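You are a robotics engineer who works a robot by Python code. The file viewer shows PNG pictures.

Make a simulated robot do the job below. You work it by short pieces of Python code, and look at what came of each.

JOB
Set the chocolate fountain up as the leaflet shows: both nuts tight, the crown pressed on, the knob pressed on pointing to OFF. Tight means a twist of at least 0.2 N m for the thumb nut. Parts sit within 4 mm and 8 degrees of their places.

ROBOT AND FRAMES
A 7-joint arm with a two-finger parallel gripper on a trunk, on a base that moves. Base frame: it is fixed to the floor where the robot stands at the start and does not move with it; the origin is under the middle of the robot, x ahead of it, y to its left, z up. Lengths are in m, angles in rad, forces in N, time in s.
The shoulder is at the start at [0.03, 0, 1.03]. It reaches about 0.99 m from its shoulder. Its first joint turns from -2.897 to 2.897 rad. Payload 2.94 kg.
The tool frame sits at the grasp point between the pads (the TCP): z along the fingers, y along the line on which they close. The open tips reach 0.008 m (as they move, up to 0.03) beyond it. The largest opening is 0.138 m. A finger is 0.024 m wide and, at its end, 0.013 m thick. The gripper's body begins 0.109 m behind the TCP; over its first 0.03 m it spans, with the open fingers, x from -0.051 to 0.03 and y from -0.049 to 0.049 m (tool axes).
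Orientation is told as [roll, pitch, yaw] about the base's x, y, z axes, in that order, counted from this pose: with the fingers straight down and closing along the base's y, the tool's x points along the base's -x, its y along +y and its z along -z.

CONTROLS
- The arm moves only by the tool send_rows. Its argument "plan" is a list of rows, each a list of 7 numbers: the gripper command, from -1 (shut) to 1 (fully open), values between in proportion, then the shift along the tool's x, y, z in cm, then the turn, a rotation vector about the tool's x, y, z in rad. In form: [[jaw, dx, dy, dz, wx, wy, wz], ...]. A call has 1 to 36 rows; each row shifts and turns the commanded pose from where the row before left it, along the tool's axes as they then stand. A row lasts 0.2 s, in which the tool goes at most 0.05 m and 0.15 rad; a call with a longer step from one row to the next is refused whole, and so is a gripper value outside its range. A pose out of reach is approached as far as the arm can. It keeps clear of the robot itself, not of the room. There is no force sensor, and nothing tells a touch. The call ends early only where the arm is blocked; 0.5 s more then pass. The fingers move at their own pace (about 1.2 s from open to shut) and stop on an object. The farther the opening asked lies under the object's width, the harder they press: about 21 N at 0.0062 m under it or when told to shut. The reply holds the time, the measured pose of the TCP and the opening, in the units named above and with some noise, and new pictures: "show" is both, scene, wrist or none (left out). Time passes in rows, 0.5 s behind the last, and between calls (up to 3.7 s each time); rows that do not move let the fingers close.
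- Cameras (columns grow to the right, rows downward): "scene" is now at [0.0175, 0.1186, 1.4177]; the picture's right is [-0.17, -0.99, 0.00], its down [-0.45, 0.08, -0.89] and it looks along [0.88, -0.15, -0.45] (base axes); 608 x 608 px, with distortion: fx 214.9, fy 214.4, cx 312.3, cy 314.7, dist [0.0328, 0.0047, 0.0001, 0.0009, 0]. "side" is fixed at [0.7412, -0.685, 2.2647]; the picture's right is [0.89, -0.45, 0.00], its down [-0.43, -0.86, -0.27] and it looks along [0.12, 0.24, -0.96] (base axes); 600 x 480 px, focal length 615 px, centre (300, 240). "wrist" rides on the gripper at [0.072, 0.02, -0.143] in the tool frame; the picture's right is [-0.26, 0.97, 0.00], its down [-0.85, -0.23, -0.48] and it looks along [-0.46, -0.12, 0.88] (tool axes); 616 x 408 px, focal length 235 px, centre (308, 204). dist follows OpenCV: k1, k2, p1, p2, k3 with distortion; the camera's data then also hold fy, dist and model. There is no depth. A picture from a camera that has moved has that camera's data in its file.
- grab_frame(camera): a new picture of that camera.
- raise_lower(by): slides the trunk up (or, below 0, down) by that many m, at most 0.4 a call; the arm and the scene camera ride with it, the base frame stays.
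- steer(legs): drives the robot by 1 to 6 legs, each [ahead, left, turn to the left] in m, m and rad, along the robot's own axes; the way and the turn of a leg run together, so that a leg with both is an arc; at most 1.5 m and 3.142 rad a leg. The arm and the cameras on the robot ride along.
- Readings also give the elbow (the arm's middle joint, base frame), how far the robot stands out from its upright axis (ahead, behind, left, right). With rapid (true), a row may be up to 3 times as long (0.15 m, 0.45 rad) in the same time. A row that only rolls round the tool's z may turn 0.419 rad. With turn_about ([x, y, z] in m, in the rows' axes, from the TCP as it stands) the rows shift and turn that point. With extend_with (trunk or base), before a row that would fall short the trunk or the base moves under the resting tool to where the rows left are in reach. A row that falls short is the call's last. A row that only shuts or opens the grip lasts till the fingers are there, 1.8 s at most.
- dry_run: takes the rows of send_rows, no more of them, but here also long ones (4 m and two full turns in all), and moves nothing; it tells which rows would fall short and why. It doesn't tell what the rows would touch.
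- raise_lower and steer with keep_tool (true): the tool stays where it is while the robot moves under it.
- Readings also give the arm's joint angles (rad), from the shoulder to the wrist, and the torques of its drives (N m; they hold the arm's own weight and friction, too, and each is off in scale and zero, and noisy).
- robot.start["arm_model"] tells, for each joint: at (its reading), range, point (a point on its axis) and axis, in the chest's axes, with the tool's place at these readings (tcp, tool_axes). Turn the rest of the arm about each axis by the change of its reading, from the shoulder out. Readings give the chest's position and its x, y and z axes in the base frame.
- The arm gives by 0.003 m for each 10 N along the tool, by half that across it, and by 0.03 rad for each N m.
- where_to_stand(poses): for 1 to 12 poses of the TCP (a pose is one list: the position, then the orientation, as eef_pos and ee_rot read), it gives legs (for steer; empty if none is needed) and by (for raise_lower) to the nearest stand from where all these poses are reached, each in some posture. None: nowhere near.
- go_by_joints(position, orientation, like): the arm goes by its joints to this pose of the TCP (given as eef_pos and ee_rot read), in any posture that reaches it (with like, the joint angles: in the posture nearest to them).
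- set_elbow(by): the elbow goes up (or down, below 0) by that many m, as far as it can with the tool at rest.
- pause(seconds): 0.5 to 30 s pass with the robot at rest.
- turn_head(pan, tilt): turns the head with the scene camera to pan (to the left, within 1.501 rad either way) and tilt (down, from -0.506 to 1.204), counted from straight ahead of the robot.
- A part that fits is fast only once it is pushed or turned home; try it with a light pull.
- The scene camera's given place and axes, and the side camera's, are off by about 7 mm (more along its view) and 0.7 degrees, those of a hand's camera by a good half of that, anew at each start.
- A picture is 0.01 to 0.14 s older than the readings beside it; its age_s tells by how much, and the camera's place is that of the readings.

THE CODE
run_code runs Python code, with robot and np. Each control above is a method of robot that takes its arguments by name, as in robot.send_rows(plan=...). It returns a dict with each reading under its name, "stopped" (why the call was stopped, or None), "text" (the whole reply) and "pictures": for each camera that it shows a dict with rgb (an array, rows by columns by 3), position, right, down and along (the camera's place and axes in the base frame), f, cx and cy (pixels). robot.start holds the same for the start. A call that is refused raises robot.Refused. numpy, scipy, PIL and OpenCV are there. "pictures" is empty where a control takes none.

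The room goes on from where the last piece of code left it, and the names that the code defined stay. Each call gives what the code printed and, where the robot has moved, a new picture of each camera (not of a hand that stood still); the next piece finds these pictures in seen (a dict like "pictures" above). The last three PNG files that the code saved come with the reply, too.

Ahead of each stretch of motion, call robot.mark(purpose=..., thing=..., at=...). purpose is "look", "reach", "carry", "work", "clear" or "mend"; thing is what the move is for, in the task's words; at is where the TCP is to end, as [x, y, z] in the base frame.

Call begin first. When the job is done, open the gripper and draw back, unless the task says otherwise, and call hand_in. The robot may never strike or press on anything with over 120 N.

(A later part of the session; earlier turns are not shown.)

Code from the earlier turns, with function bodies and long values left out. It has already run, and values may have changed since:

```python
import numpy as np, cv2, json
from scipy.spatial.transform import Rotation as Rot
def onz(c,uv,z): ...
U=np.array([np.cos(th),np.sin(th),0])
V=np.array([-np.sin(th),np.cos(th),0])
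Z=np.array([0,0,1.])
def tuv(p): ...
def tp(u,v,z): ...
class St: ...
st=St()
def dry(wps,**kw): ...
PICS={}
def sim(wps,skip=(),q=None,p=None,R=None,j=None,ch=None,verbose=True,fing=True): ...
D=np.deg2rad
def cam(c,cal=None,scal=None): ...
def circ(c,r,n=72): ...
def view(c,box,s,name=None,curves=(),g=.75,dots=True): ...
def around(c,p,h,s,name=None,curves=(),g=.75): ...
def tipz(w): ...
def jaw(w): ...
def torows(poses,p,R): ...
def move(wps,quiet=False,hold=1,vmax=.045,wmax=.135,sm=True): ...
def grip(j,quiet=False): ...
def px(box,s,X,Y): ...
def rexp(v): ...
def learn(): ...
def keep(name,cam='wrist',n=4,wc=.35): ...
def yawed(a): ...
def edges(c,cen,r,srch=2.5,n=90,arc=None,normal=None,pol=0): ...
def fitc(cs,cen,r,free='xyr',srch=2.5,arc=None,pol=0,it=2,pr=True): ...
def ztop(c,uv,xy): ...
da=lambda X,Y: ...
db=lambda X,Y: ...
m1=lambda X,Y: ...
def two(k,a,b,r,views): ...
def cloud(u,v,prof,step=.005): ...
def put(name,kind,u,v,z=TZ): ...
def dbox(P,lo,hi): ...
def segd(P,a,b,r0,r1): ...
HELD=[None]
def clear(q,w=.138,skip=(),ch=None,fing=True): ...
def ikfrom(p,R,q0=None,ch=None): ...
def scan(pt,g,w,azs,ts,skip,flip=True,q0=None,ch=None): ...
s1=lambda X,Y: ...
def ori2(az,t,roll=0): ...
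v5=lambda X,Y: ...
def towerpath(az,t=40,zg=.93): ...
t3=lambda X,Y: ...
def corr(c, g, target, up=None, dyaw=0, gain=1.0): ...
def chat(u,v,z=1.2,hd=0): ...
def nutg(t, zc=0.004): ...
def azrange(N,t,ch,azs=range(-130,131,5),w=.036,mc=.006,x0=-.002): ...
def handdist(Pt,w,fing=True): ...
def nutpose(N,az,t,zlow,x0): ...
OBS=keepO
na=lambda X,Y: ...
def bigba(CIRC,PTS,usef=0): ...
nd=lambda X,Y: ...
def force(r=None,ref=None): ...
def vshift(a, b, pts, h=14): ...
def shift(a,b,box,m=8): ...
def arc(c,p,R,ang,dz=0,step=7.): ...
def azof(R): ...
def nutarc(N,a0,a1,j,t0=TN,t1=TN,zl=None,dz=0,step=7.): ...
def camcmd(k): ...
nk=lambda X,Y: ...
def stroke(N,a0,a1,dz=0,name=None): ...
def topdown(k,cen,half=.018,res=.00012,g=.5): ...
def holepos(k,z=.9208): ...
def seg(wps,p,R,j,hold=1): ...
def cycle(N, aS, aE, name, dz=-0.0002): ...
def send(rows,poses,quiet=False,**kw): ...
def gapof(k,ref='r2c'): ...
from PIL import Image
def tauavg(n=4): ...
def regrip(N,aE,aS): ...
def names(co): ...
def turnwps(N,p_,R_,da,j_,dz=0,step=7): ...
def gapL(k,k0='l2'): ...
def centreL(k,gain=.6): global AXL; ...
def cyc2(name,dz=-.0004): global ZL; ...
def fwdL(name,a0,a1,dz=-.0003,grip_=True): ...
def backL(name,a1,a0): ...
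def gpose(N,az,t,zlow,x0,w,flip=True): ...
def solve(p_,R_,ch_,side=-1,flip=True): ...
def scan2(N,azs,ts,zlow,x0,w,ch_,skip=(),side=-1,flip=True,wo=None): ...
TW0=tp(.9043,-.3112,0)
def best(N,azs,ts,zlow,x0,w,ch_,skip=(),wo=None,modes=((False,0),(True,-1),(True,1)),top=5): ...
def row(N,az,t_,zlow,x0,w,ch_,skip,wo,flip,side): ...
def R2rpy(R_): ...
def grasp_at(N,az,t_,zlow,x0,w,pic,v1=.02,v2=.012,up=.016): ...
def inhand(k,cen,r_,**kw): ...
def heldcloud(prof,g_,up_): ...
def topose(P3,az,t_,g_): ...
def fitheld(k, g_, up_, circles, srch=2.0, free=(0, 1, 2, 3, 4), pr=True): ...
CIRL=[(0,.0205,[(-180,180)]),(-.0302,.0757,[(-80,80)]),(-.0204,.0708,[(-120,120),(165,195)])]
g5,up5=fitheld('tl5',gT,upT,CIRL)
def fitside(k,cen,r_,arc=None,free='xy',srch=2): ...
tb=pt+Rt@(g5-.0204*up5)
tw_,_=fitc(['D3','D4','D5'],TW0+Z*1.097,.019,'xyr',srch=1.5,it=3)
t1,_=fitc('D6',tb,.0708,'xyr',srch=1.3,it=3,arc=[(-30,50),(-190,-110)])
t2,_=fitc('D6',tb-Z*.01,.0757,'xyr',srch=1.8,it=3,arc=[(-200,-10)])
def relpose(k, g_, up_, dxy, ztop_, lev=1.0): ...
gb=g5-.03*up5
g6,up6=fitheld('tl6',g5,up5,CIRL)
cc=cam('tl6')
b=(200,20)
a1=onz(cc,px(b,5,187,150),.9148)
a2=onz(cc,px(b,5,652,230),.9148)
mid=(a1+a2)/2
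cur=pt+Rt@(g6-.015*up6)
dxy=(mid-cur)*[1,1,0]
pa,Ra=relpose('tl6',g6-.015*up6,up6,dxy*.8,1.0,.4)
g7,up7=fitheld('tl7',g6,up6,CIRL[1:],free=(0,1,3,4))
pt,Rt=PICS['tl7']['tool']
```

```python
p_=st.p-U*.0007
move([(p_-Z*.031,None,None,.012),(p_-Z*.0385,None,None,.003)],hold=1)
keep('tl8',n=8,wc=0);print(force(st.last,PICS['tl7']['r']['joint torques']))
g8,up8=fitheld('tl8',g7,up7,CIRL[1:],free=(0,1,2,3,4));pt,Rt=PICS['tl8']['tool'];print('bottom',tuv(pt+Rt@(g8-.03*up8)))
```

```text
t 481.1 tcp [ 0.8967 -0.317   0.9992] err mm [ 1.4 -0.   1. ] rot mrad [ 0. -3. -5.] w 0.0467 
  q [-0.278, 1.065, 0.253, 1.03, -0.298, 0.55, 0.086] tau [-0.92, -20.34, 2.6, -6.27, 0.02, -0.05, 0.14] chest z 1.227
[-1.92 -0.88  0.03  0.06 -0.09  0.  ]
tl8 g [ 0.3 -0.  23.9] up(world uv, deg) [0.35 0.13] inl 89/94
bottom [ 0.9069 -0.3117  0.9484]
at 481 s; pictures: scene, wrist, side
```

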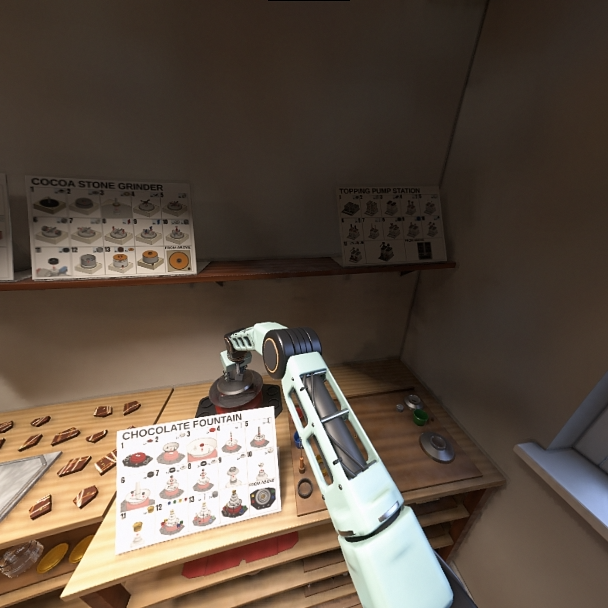

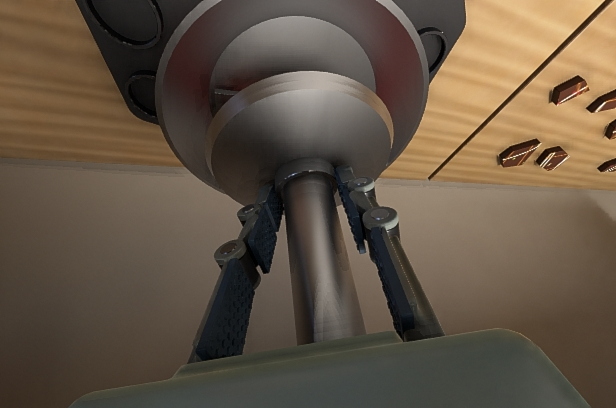

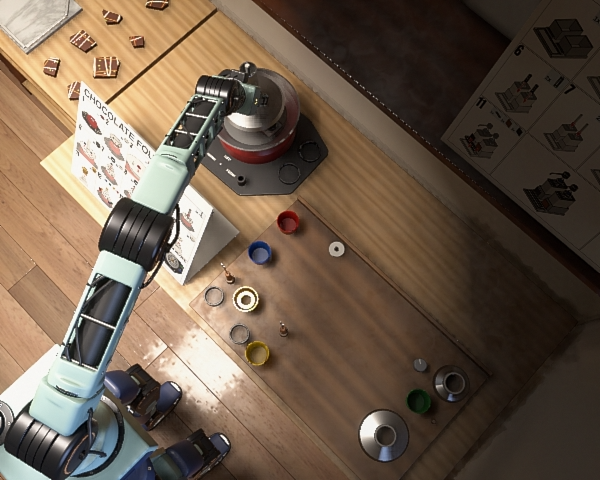

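```python
move([(st.p-Z*.0025,None,None,.002)],hold=0)
keep('tl9',n=8,wc=0);print(force(st.last,PICS['tl8']['r']['joint torques']))
print('travel mm',vshift('tl8','tl9',[tp(.8735,-.4586,.816),tp(.953,-.455,.816),tp(.938,-.162,.816),tp(.83,-.33,.883)],h=16))
fitheld('tl9',g8,up8,CIRL[1:]);
```

```text
t 482.0 tcp [ 0.8967 -0.317   0.9992] err mm [ 1.4 -0.   3.5] rot mrad [ 1. -5. -5.] w 0.0467 
  q [-0.278, 1.065, 0.253, 1.031, -0.298, 0.546, 0.086] tau [-0.06, -17.18, 1.89, -4.71, 0.01, 0.92, -0.01] chest z 1.227
[-0.49 -1.7  -2.93  0.11  0.33  0.3 ]
Traceback (most recent call last):
  File "code149", line 4, in <module>
    print('travel mm',vshift('tl8','tl9',[tp(.8735,-.4586,.816),tp(.953,-.455,.816),tp(.938,-.162,.816),tp(.83,-.33,.883)],h=16))
                      ~~~~~~^^^^^^^^^^^^^^^^^^^^^^^^^^^^^^^^^^^^^^^^^^^^^^^^^^^^^^^^^^^^^^^^^^^^^^^^^^^^^^^^^^^^^^^^^^^^^^^^^^^^
  File "code79", line 6, in vshift
    uv=proj(cam(a),p_);x0,y0=np.round(uv).astype(int);s=shift(PICS[a],PICS[b],(x0-h,y0-h,x0+h,y0+h));dz=(proj(cam(a),p_+Z*1e-3)-uv)
                                                        ~~~~~^^^^^^^^^^^^^^^^^^^^^^^^^^^^^^^^^^^^^^^
  File "code80", line 5, in shift
    M=cv2.matchTemplate(up(Bp[y0+2:y1+2*m+2,x0+2:x1+2*m+2]),up(A[y0:y1,x0:x1]),cv2.TM_CCOEFF_NORMED);_,mx,_,(i,j)=cv2.minMaxLoc(M)
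                        ~~^^^^^^^^^^^^^^^^^^^^^^^^^^^^^^^^^
  File "code80", line 4, in <lambda>
    Bp=np.pad(B,m+2,mode='edge');up=lambda I:cv2.resize(I,None,fx=4,fy=4,interpolation=cv2.INTER_CUBIC)
                                             ~~~~~~~~~~^^^^^^^^^^^^^^^^^^^^^^^^^^^^^^^^^^^^^^^^^^^^^^^^
cv2.error: OpenCV(4.12.0) /io/opencv/modules/imgproc/src/resize.cpp:4208: error: (-215:Assertion failed) !ssize.empty() in function 'resize'
at 482 s; pictures: scene, wrist, side
```

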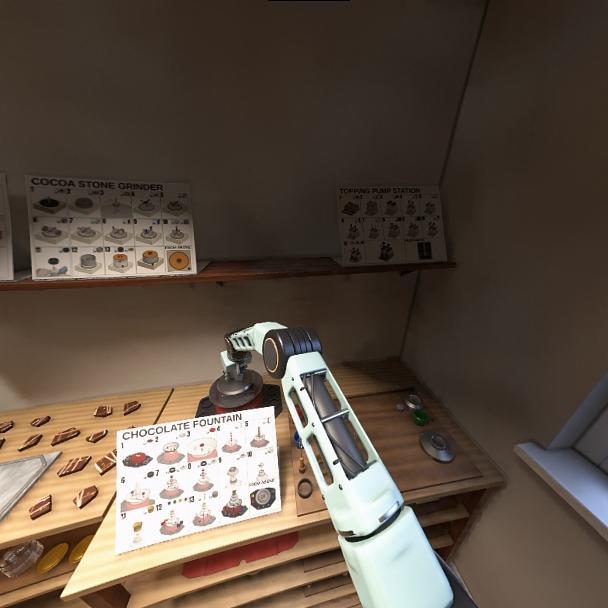

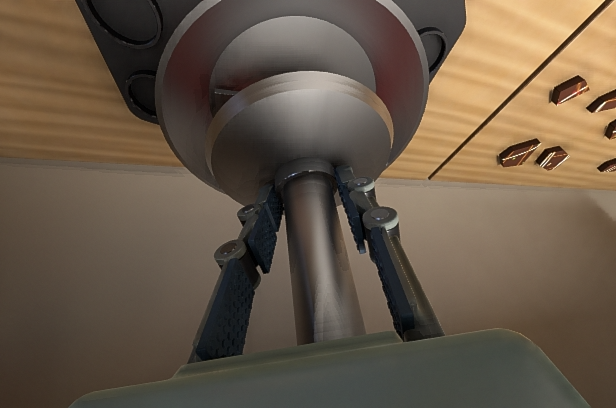

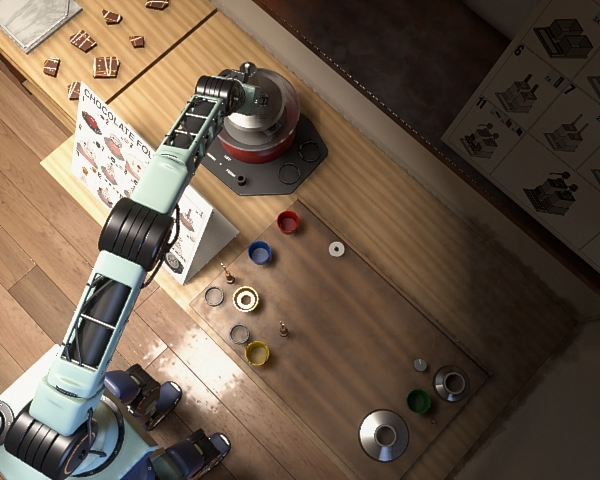

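```python
HELD[0]=None
TW1=tp(.9066,-.3116,0)
put('tower','tower',.9066,-.3116,.898);put('tierLf','tierL',.9066,-.3116,.9475)
SOFF=tp(.0007,.0022,0)
for nm,cen,r_ in (('ring1',tp(.5234,-.5538,.83),.0232),('ring2',tp(.5044,-.6597,.83),.0232),('crown',tp(.5695,-.617,.85),.029)):
    print(nm)
    fitc(['tl1'],cen,r_,'xy',srch=3.5,it=3);fitc(['tl2'],cen,r_,'xy',srch=3.5,it=3);fitc(['D5'],cen,r_,'xy',srch=1.5,it=3)
i1=around('D5',tp(.55,-.62,.83),50,9,None,[circ(tp(.5234,-.5538,.83),.0232),circ(tp(.5044,-.6597,.83),.0232),circ(tp(.5695,-.617,.85),.029),tp(.5794,-.5494,.88),tp(.5795,-.7295,.88)],g=.7)
Image.fromarray(i1).save('w.png')
```

```text
ring1
circle [ 0.5251 -0.5581  0.83  ] r 0.0232 inl 32/73
circle [ 0.5255 -0.5537  0.83  ] r 0.0232 inl 35/52
circle [ 0.5231 -0.5543  0.83  ] r 0.0232 inl 36/70
ring2
circle [ 0.5054 -0.6599  0.83  ] r 0.0232 inl 76/86
circle [ 0.505  -0.6599  0.83  ] r 0.0232 inl 55/65
circle [ 0.5027 -0.6614  0.83  ] r 0.0232 inl 50/77
crown
circle [ 0.5695 -0.6201  0.85  ] r 0.0290 inl 32/72
circle [ 0.5718 -0.6199  0.85  ] r 0.0290 inl 48/70
circle [ 0.5685 -0.6175  0.85  ] r 0.0290 inl 37/76
box (np.int64(191), np.int64(258)) s 9
at 482 s; pictures: w.png
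```

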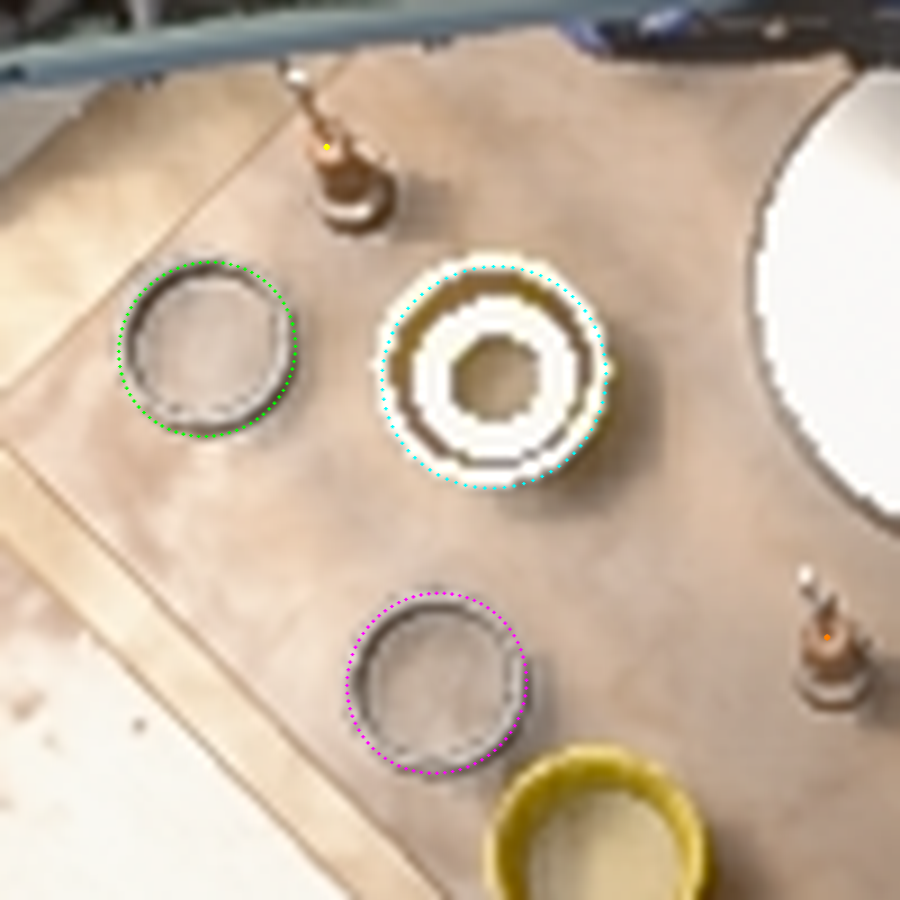

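```python
R1=tp(.525,-.554,0)
gR=gpose(R1,-12,26,.818,.003,.0464,False)
def backout(d_=.05,up=.015):
    a_=D(azof(st.R));return st.p-(U*np.cos(a_)+V*np.sin(a_))*d_+Z*up
jr=jaw(.056)
wps=[(st.p+Z*.005,st.R,jr),(backout(.05,.03),st.R,jr,.025),(tp(.79,-.48,1.07),ori2(15,28),None),(tp(.66,-.63,1.05),ori2(-5,26),None),(tp(.545,-.60,1.01),gR[1],None),(gR[0]+Z*.12-U*.008-V*.008,gR[1],None),(gR[0]+Z*.04,gR[1],None,.025)]
q=sim(wps,skip=())
sim([(gR[0],gR[1],jr)],q=q,p=wps[-1][0],R=gR[1],j=jr)
print(dry(wps+[(gR[0],gR[1],jr)]))
```

```text
n 37 ikerr 0.0662 q [-0.98  0.78 -0.54  2.57 -0.08 -0.46  0.92] limit margin 0.00 clear [((0.001, 0), 'tierLf'), ((0.003, 29), 'fork1'), ((0.003, 35), 'leaf'), ((0.008, 0), 'tower'), ((0.018, 36), 'crown'), ((0.029, 36), 'ring1')]
n 2 ikerr 0.0000 q [-0.95  0.93 -0.48  2.53 -0.05 -0.56  0.95] limit margin 0.01 clear [((0.004, 1), 'ring1'), ((0.009, 1), 'leaf'), ((0.015, 0), 'crown'), ((0.028, 1), 'table'), ((0.03, 1), 'fork1'), ((0.042, 1), 'ring2')]
('would fall short: row 15, 16, 17 (row 15: joint 4 at its end (1 is at the shoulder); short by 0.007 m and 0.0 rad; another posture of the arm reaches the last pose; with extend_with the robot looks for a place from which the rows are in reach)', 22)
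at 482 s; pictures: scene, wrist, side
```

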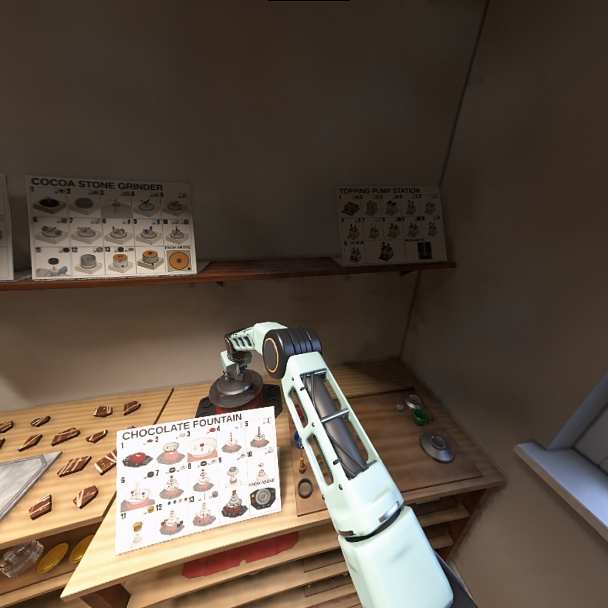

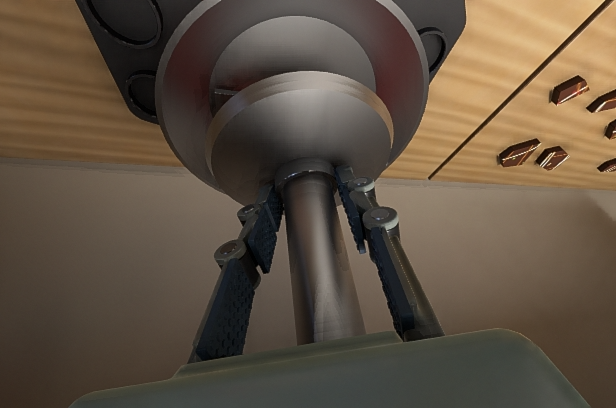

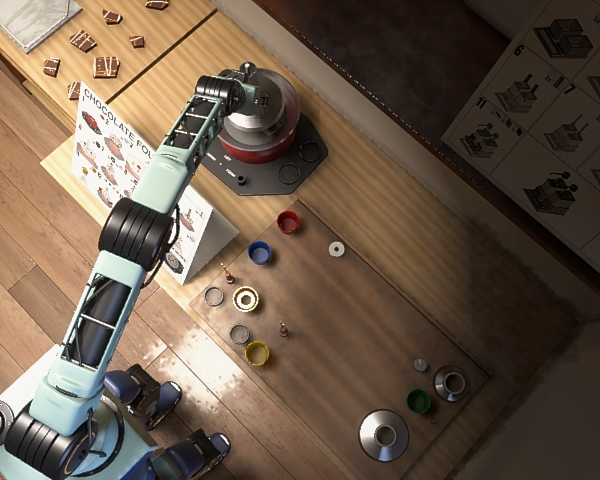

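```python
def gp_(N,az,t_,ztip,x0,w):   # pose by the height of the pad's end on the part's axis
    R_=ori2(az,t_);return N*[1,1,0]+Z*ztip-R_@np.array([x0,0,tipz(w)]),R_
zt=.818+.009*np.sin(D(26))
gR=gp_(R1,-16,26,zt,.003,.0464)
wps=[(st.p+Z*.005,st.R,jr),(backout(.05,.03),st.R,jr,.025),(tp(.79,-.48,1.07),ori2(15,26),None),(tp(.66,-.63,1.06),ori2(-5,18),None),(tp(.545,-.62,1.04),ori2(-16,10),None),gp_(R1-U*.006-V*.014,-16,10,.955,.003,.0464)+(None,),gp_(R1-V*.003,-16,16,.895,.003,.0464)+(None,.03),gp_(R1,-16,21,.857,.003,.0464)+(None,.02)]
q=sim(wps,skip=())
sim([gR+(jr,)],q=q,p=wps[-1][0],R=wps[-1][1],j=jr)
print(dry(wps+[gR+(jr,)]))
```

```text
n 38 ikerr 0.0000 q [-0.94  0.76 -0.55  2.51 -0.32 -0.32  1.16] limit margin 0.05 clear [((0.001, 0), 'tierLf'), ((0.008, 0), 'tower'), ((0.013, 37), 'leaf'), ((0.018, 30), 'fork1'), ((0.018, 37), 'crown'), ((0.025, 37), 'ring1')]
n 2 ikerr 0.0000 q [-1.06  0.97 -0.57  2.51 -0.14 -0.51  1.18] limit margin 0.05 clear [((0.004, 1), 'ring1'), ((0.008, 1), 'leaf'), ((0.018, 0), 'crown'), ((0.028, 1), 'fork1'), ((0.028, 1), 'table'), ((0.043, 1), 'ring2')]
('every row is in reach', 23)
at 482 s; pictures: scene, wrist, side
```

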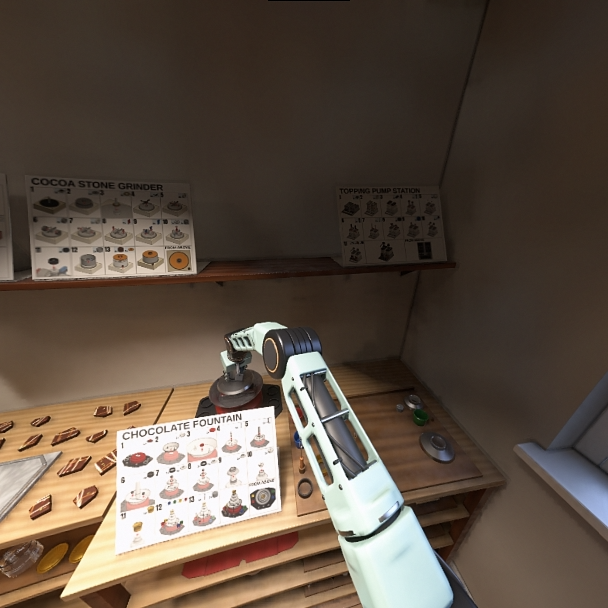

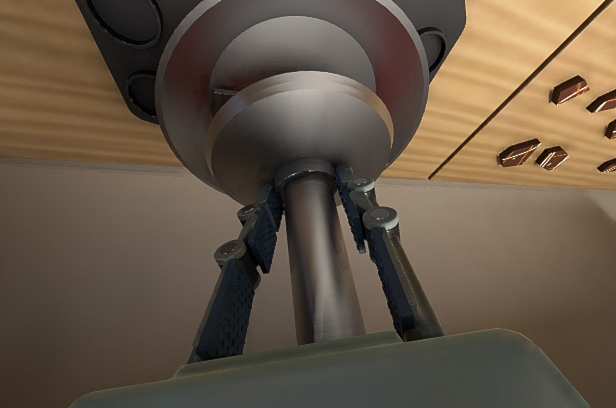

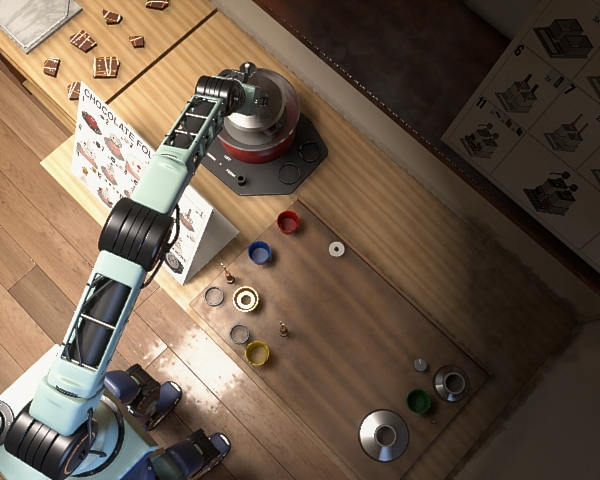

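```python
def release(j_,ease=.003):
    P_=[(st.p+Z*ease,st.R,st.j),(st.p+Z*ease,st.R,j_)];return send(torows(P_,st.p,st.R),P_,quiet=True)
robot.mark(purpose='clear',thing='large tier',at=[float(x) for x in wps[1][0]])
release(jr);keep('tl10',n=4)
robot.mark(purpose='reach',thing='first spacer ring',at=[float(x) for x in gR[0]])
move(wps[1:-1]);learn();keep('rg1',n=8)
cR,_=fitc('rg1',R1+Z*.83,.0232,'xy',srch=4,it=3);fitc('rg1',cR,.0202,'xy',srch=1.5)
view('rg1',(130,0,480,270),3.6,'w.png',[circ(cR,.0232),circ(cR-Z*.019,.0232),np.array([tp(.488+.149*s,-.487,.80+.272*s) for s in np.linspace(0,.7,30)]),circ(tp(.570,-.6185,.85),.029)],g=.65);
```

```text
t 487.8 tcp [ 0.5202 -0.5547  0.9246] err mm [0.4 0.9 0.2] rot mrad [-0.  3. -4.] w 0.056 
  q [-0.705, 0.538, -0.393, 2.482, -0.41, -0.07, 1.075] tau [-0.63, -9.83, -1.9, -2.62, -0.06, -0.03, -0.05] chest z 1.227
circle [ 0.5253 -0.5529  0.83  ] r 0.0232 inl 78/89
circle [ 0.5257 -0.5526  0.83  ] r 0.0202 inl 44/80
at 488 s; pictures: scene, wrist, side, w.png
```

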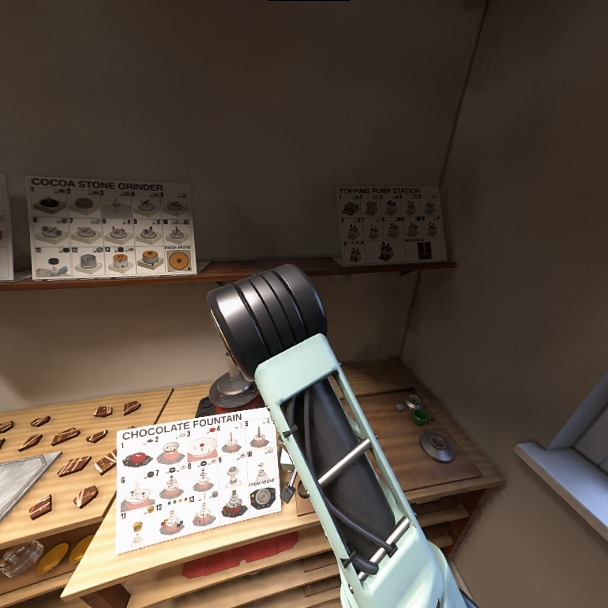

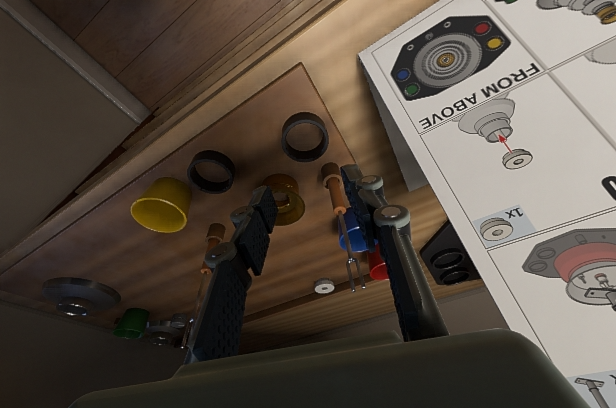

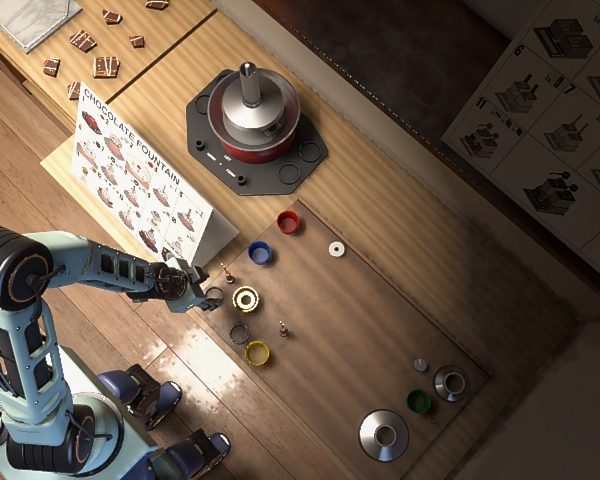

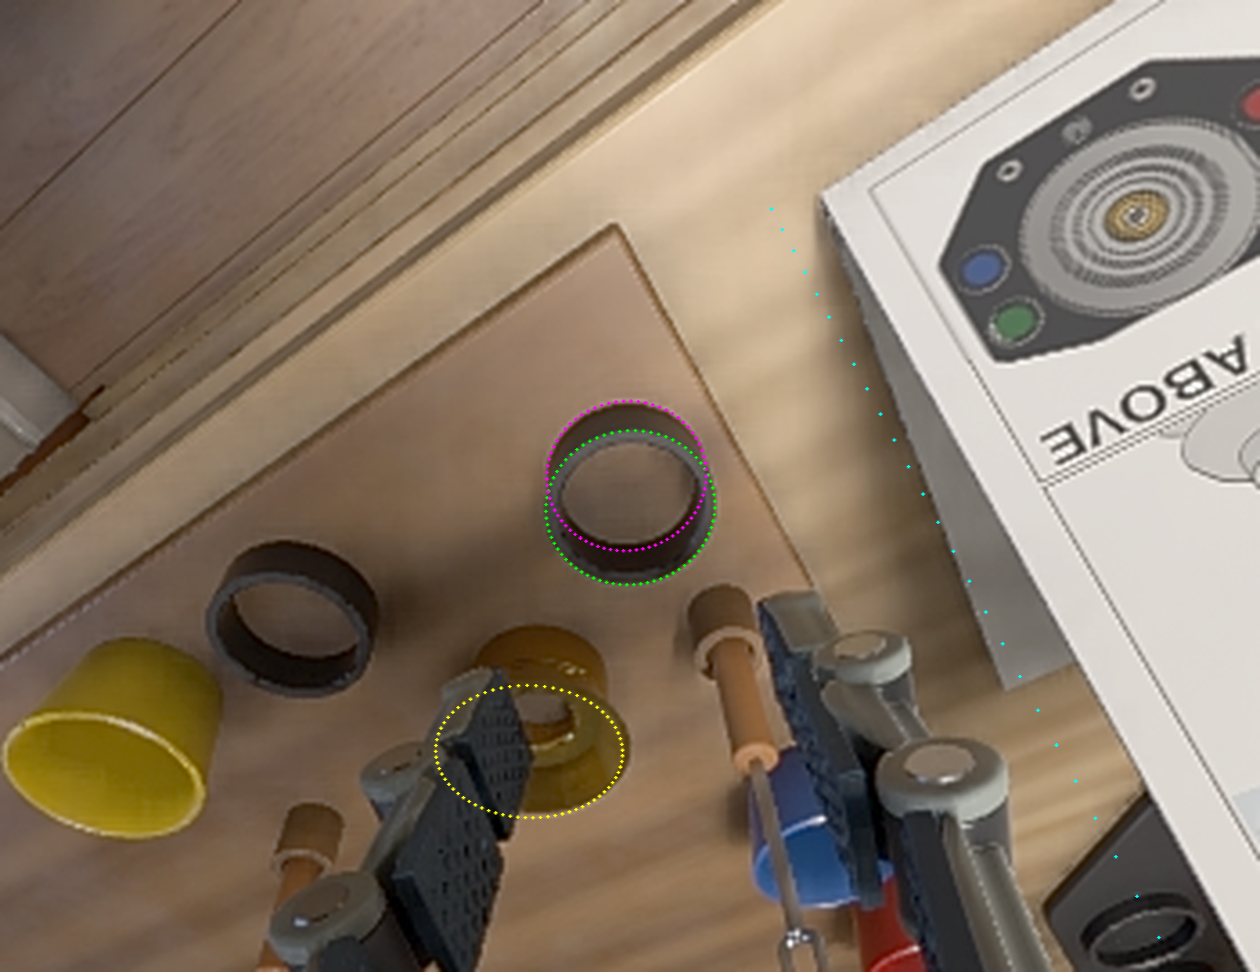

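```python
off=st.p-PICS['rg1']['tool'][0];R1=cR*[1,1,0]
a=gp_(R1,-16,22,.852,.003,.0464);b_=gp_(R1,-16,25.5,.836,.003,.0464);gR=gp_(R1,-16,26,zt,.003,.0464)
move([(a[0]+off,a[1],None,.02),(b_[0]+off,b_[1],None,.012),(gR[0]+off,gR[1],None,.01)]);keep('rg2',n=6)
grip(-1);keep('rg3',n=8)
pt,Rt=PICS['rg3']['tool'];CIRR=[(0,.0202,[(-180,180)]),(0,.0232,[(-60,60),(130,230)]),(-.0193,.0232,[(-60,60)])]
gR3,upR3=fitheld('rg3',Rt.T@(cR-pt),Rt.T@Z,CIRR,srch=2,free=(0,1));print(tuv(pt+Rt@gR3))
fitheld('rg3',gR3,upR3,CIRR,srch=1.5,free=(0,1,2));
def heldcirc(k,g_,up_,dz,r_):
    pt,Rt=PICS[k]['tool'];n_=Rt@up_;Rl=Rot.align_vectors([n_],[Z])[0].as_matrix();return circ(np.zeros(3),r_)@Rl.T+pt+Rt@g_+n_*dz
view('rg3',(260,140,360,230),10,'w.png',[heldcirc('rg3',gR3,upR3,dz,r_) for dz,r_,_ in CIRR],g=.55);
```

```text
t 490.0 tcp [ 0.5145 -0.5505  0.8501] err mm [-0.6  0.   0.1] rot mrad [-0.  3. -3.] w 0.056 
  q [-1.051, 0.96, -0.555, 2.51, -0.131, -0.496, 1.161] tau [-0.27, -10.99, -3.58, 0.15, 0.16, 0.09, 0.05] chest z 1.2253
t 491.1 tcp [ 0.5145 -0.5505  0.8501] err mm [-0.7  0.   0.1] rot mrad [-0.  3. -3.] w 0.0459 
  q [-1.051, 0.96, -0.555, 2.51, -0.131, -0.496, 1.161] tau [0.03, -10.68, -3.81, 0.41, 0.14, -0.04, 0.04] chest z 1.2253
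rg3 g [-0.1  0.3 22.3] up(world uv, deg) [ 0. -0.] inl 76/111
[ 0.5242 -0.553   0.83  ]
rg3 g [-0.6  0.2 23.6] up(world uv, deg) [ 0. -0.] inl 73/136
at 491 s; pictures: scene, wrist, side, w.png
```

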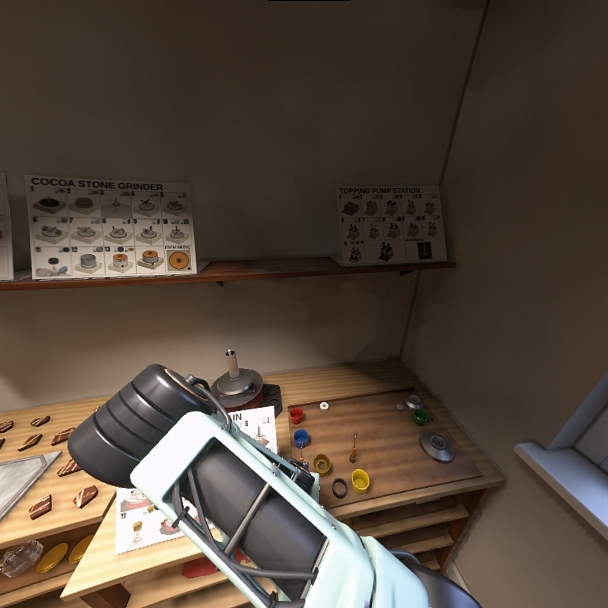

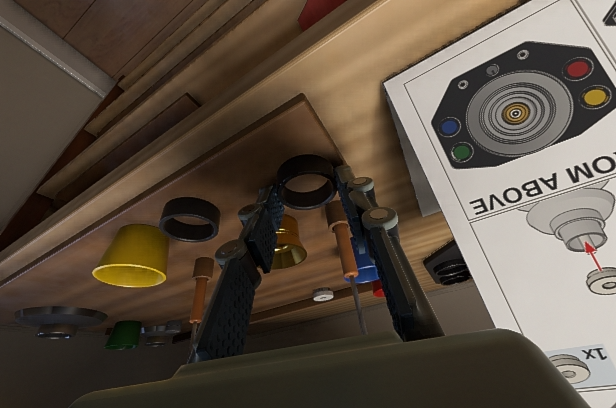

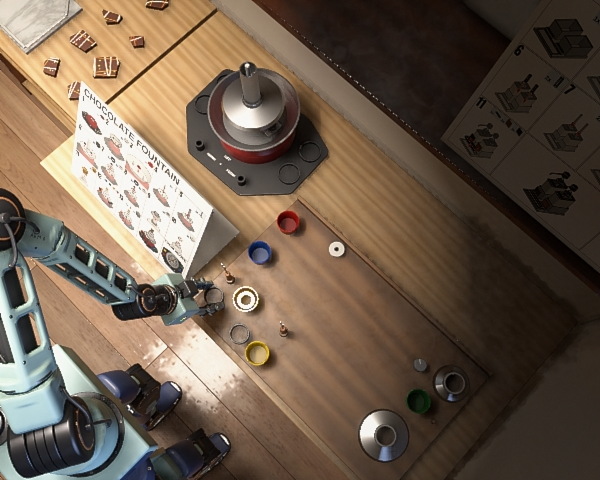

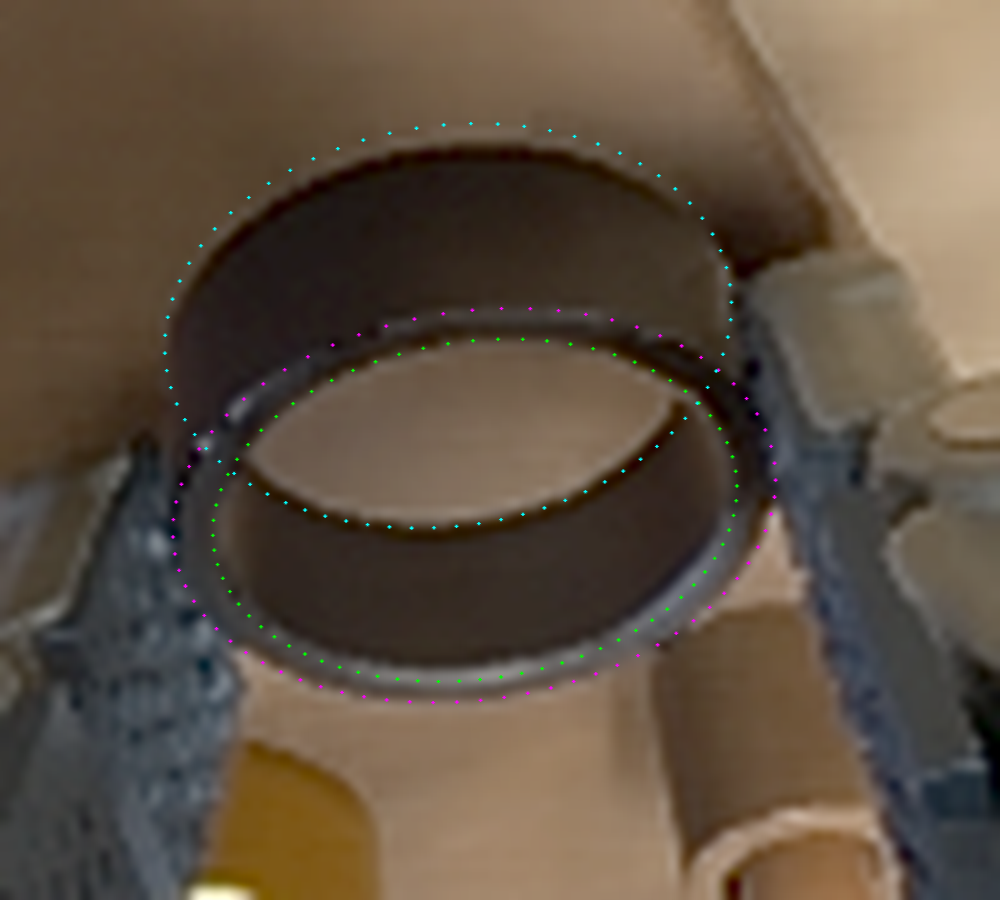

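```python
for h_ in (.016,.017,.018):
    CIRR=[(0,.0232,[(-50,50),(140,220)]),(0,.0202,[(-50,50)]),(-h_,.0232,[(-60,60)]),(-h_,.0202,[(135,225)])]
    g_,u_=fitheld('rg3',gR3+upR3*(-.002),upR3,CIRR,srch=2,free=(0,1,2));print(h_,tuv(pt+Rt@g_)-[0,0,h_])
HR=.017
CIRR=[(0,.0232,[(-50,50),(140,220)]),(0,.0202,[(-50,50)]),(-HR,.0232,[(-60,60)]),(-HR,.0202,[(135,225)])]
gR3,upR3=fitheld('rg3',gR3+upR3*(-.002),upR3,CIRR,srch=2,free=(0,1,2))
HELD[0]=heldcloud([(.0232,-HR),(.0232,0)],gR3,upR3);del OBS['ring1']
hov=topose(TW1+Z*(1.123+HR),27,26,gR3)
wps=[(st.p+Z*.015,st.R,-1,.012),gp_(R1-V*.003,-16,16,.895,.003,.0464)+(-1,.025),gp_(R1-U*.012-V*.02,-16,10,.965,.003,.0464)+(-1,),(tp(.55,-.62,1.06),ori2(-14,11),-1),(tp(.68,-.58,1.15),ori2(5,20),-1),(hov[0]+Z*.015-U*.04-V*.05,ori2(24,26),-1),hov+(-1,.025)]
q=sim([w[:2]+(jaw(.046),) for w in wps])
print(dry(wps))
```

```text
rg3 g [ 0.2  0.3 23.8] up(world uv, deg) [ 0. -0.] inl 57/103
0.016 [ 0.5246 -0.5531  0.8125]
rg3 g [-0.2  0.2 22.6] up(world uv, deg) [ 0. -0.] inl 102/115
0.017 [ 0.5244 -0.5531  0.8127]
rg3 g [-4.9 -2.2 37.2] up(world uv, deg) [ 0. -0.] inl 53/102
0.018 [ 0.5339 -0.5584  0.8007]
rg3 g [-0.2  0.2 22.6] up(world uv, deg) [ 0. -0.] inl 102/115
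n 40 ikerr 0.0000 q [-0.28  1.    0.36  0.66 -0.32  1.06  0.03] limit margin 0.03 clear [((0.013, 0), 'leaf'), ((0.016, 38), 'tower'), ((0.018, 1), 'crown'), ((0.021, 0), 'fork1'), ((0.037, 0), 'table'), ((0.037, 39), 'shelf')]
('every row is in reach', 22)
at 491 s; pictures: scene, wrist, side
```

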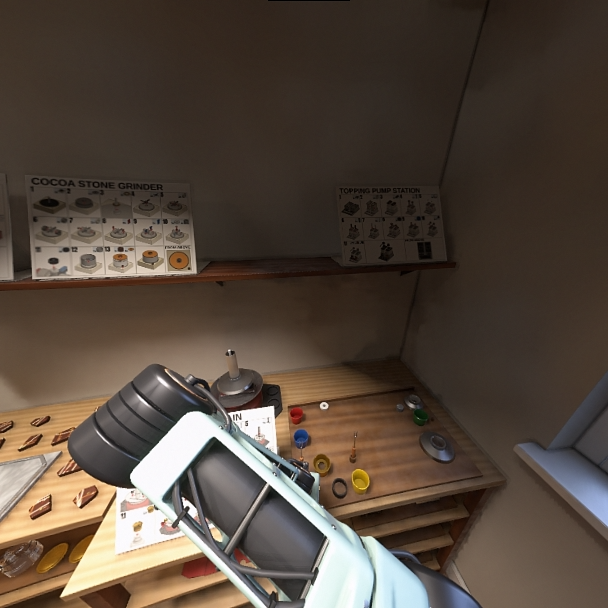

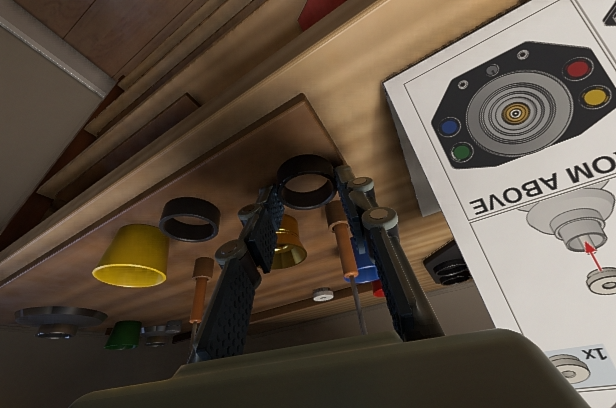

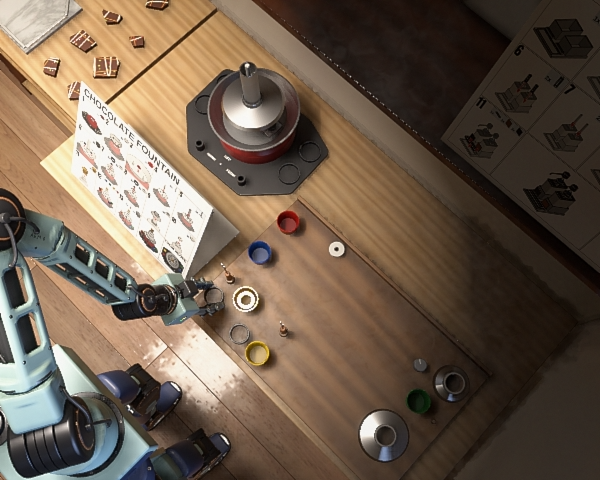

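```python
robot.mark(purpose='carry',thing='first spacer ring',at=[float(x) for x in topose(TW1+Z*.995,27,26,gR3)[0]])
move(wps,hold=2);learn();keep('rg4',n=10)
g4,up4=fitheld('rg4',gR3,upR3,CIRR,srch=1.5,free=(0,1,2))
fitheld('rg4',gR3,upR3,CIRR,srch=1.5)
pt,Rt=PICS['rg4']['tool'];print('ring bottom',tuv(pt+Rt@(g4-HR*up4)))
view('rg4',(255,100,365,225),9,'w.png',[circ(TW1+Z*1.095,.019),TW1+Z*1.111]+[heldcirc('rg4',g4,up4,dz,r_) for dz,r_,_ in CIRR[:3:2]],g=.55);
```

```text
t 496.6 tcp [ 0.8969 -0.3161  1.1606] err mm [-0.8  0.2  0.3] rot mrad [-0.  1. -1.] w 0.0459 
  q [-0.3, 0.993, 0.309, 0.667, -0.265, 1.054, 0.016] tau [0.49, -21.6, 1.69, -7.66, -0.18, -0.68, 0.08] chest z 1.2253
rg4 g [-0.   0.3 22.8] up(world uv, deg) [-0.05 -0.11] inl 101/116
rg4 g [ 0.1  0.4 22.3] up(world uv, deg) [ 0.23 -0.15] inl 102/117
ring bottom [ 0.9059 -0.3113  1.123 ]
at 497 s; pictures: scene, wrist, side, w.png
```

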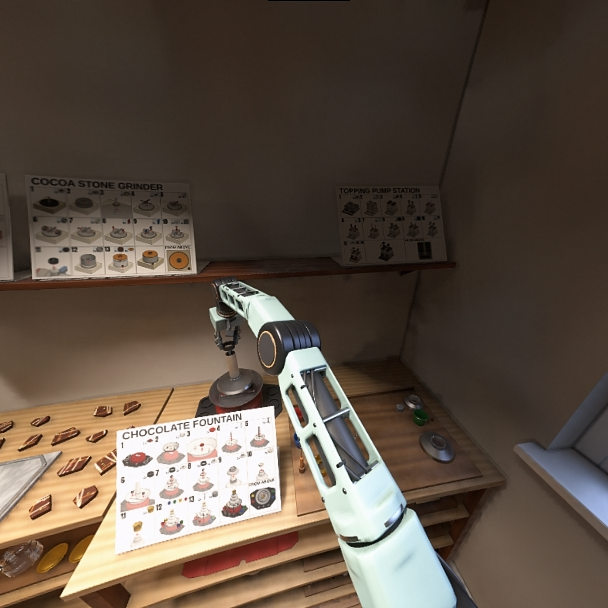

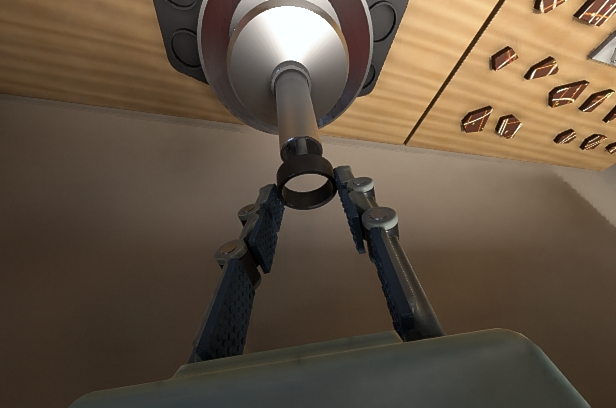

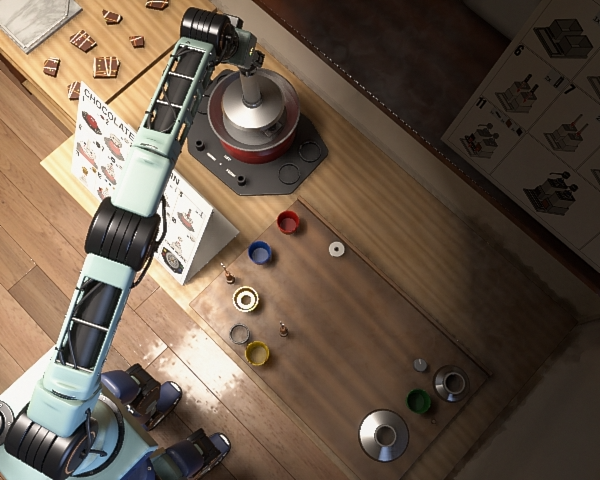

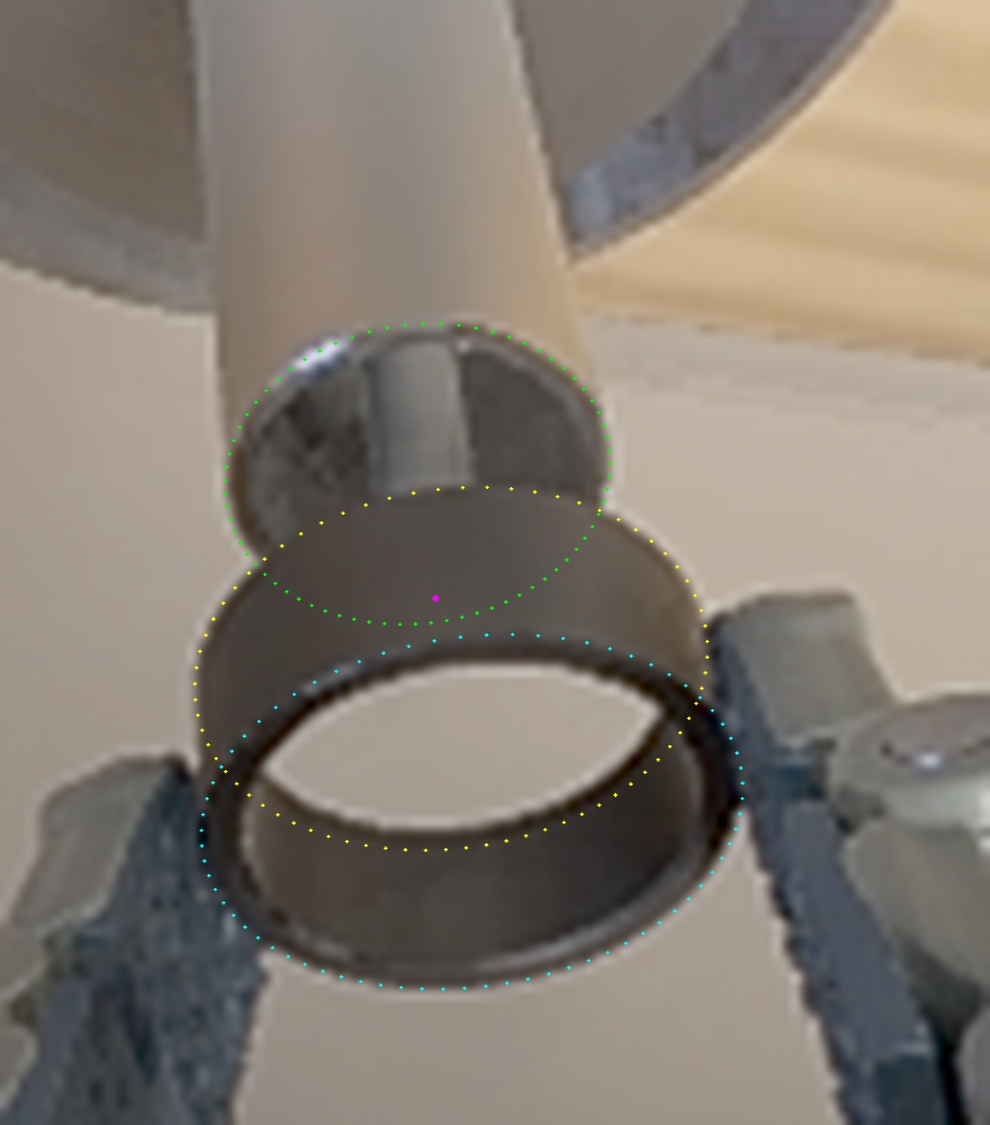

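```python
tt,_=fitc('rg4',TW1+Z*1.095,.019,'xy',srch=1.0,arc=[(100,315)])
fitc('rg4',TW1+Z*.958,.0708,'xyz',srch=2.5,it=3,arc=[(60,350)])
gb=g4-HR*up4;cur=pt+Rt@gb;dxy=(.6*tt+.4*TW1-cur)*[1,1,0];print(np.round(tuv(dxy)*1e3,1))
pa,Ra=relpose('rg4',gb,up4,dxy,1.102,0)
move([(pa+Z*.008,Ra,None,.008),(pa,Ra,None,.008),(pa-Z*.014,Ra,None,.004)],hold=1)
keep('rg5',n=8,wc=0);print(force(st.last,PICS['rg4']['r']['joint torques']))
pt,Rt=PICS['rg5']['tool'];print('ring bottom',tuv(pt+Rt@gb),'inhand shift',shift(PICS['rg4'],PICS['rg5'],(280,196,335,212)))
view('rg5',(255,100,365,225),9,'w.png',[circ(TW1+Z*1.095,.019),TW1+Z*1.111]+[heldcirc('rg5',g4,up4,dz,r_) for dz,r_,_ in CIRR[:3:2]],g=.55);
```

```text
circle [ 0.9069 -0.3113  1.095 ] r 0.0190 inl 40/52
circle [ 0.9062 -0.3119  0.9563] r 0.0708 inl 55/64
[ 0.8 -0.1 -0. ]
t 498.7 tcp [ 0.9    -0.3181  1.133 ] err mm [ 1.6 -1.8  7.6] rot mrad [10. -9. -4.] w 0.0459 
  q [-0.286, 0.998, 0.305, 0.747, -0.265, 0.958, 0.026] tau [-0.73, -13.6, 0.9, -3.64, -0.22, 1.43, -0.1] chest z 1.2256
[-2.73 -0.11 -8.11 -0.47  0.24  0.05]
ring bottom [ 0.9092 -0.3129  1.0956] inhand shift [-0.4754 -1.0161]
at 499 s; pictures: scene, wrist, side, w.png
```

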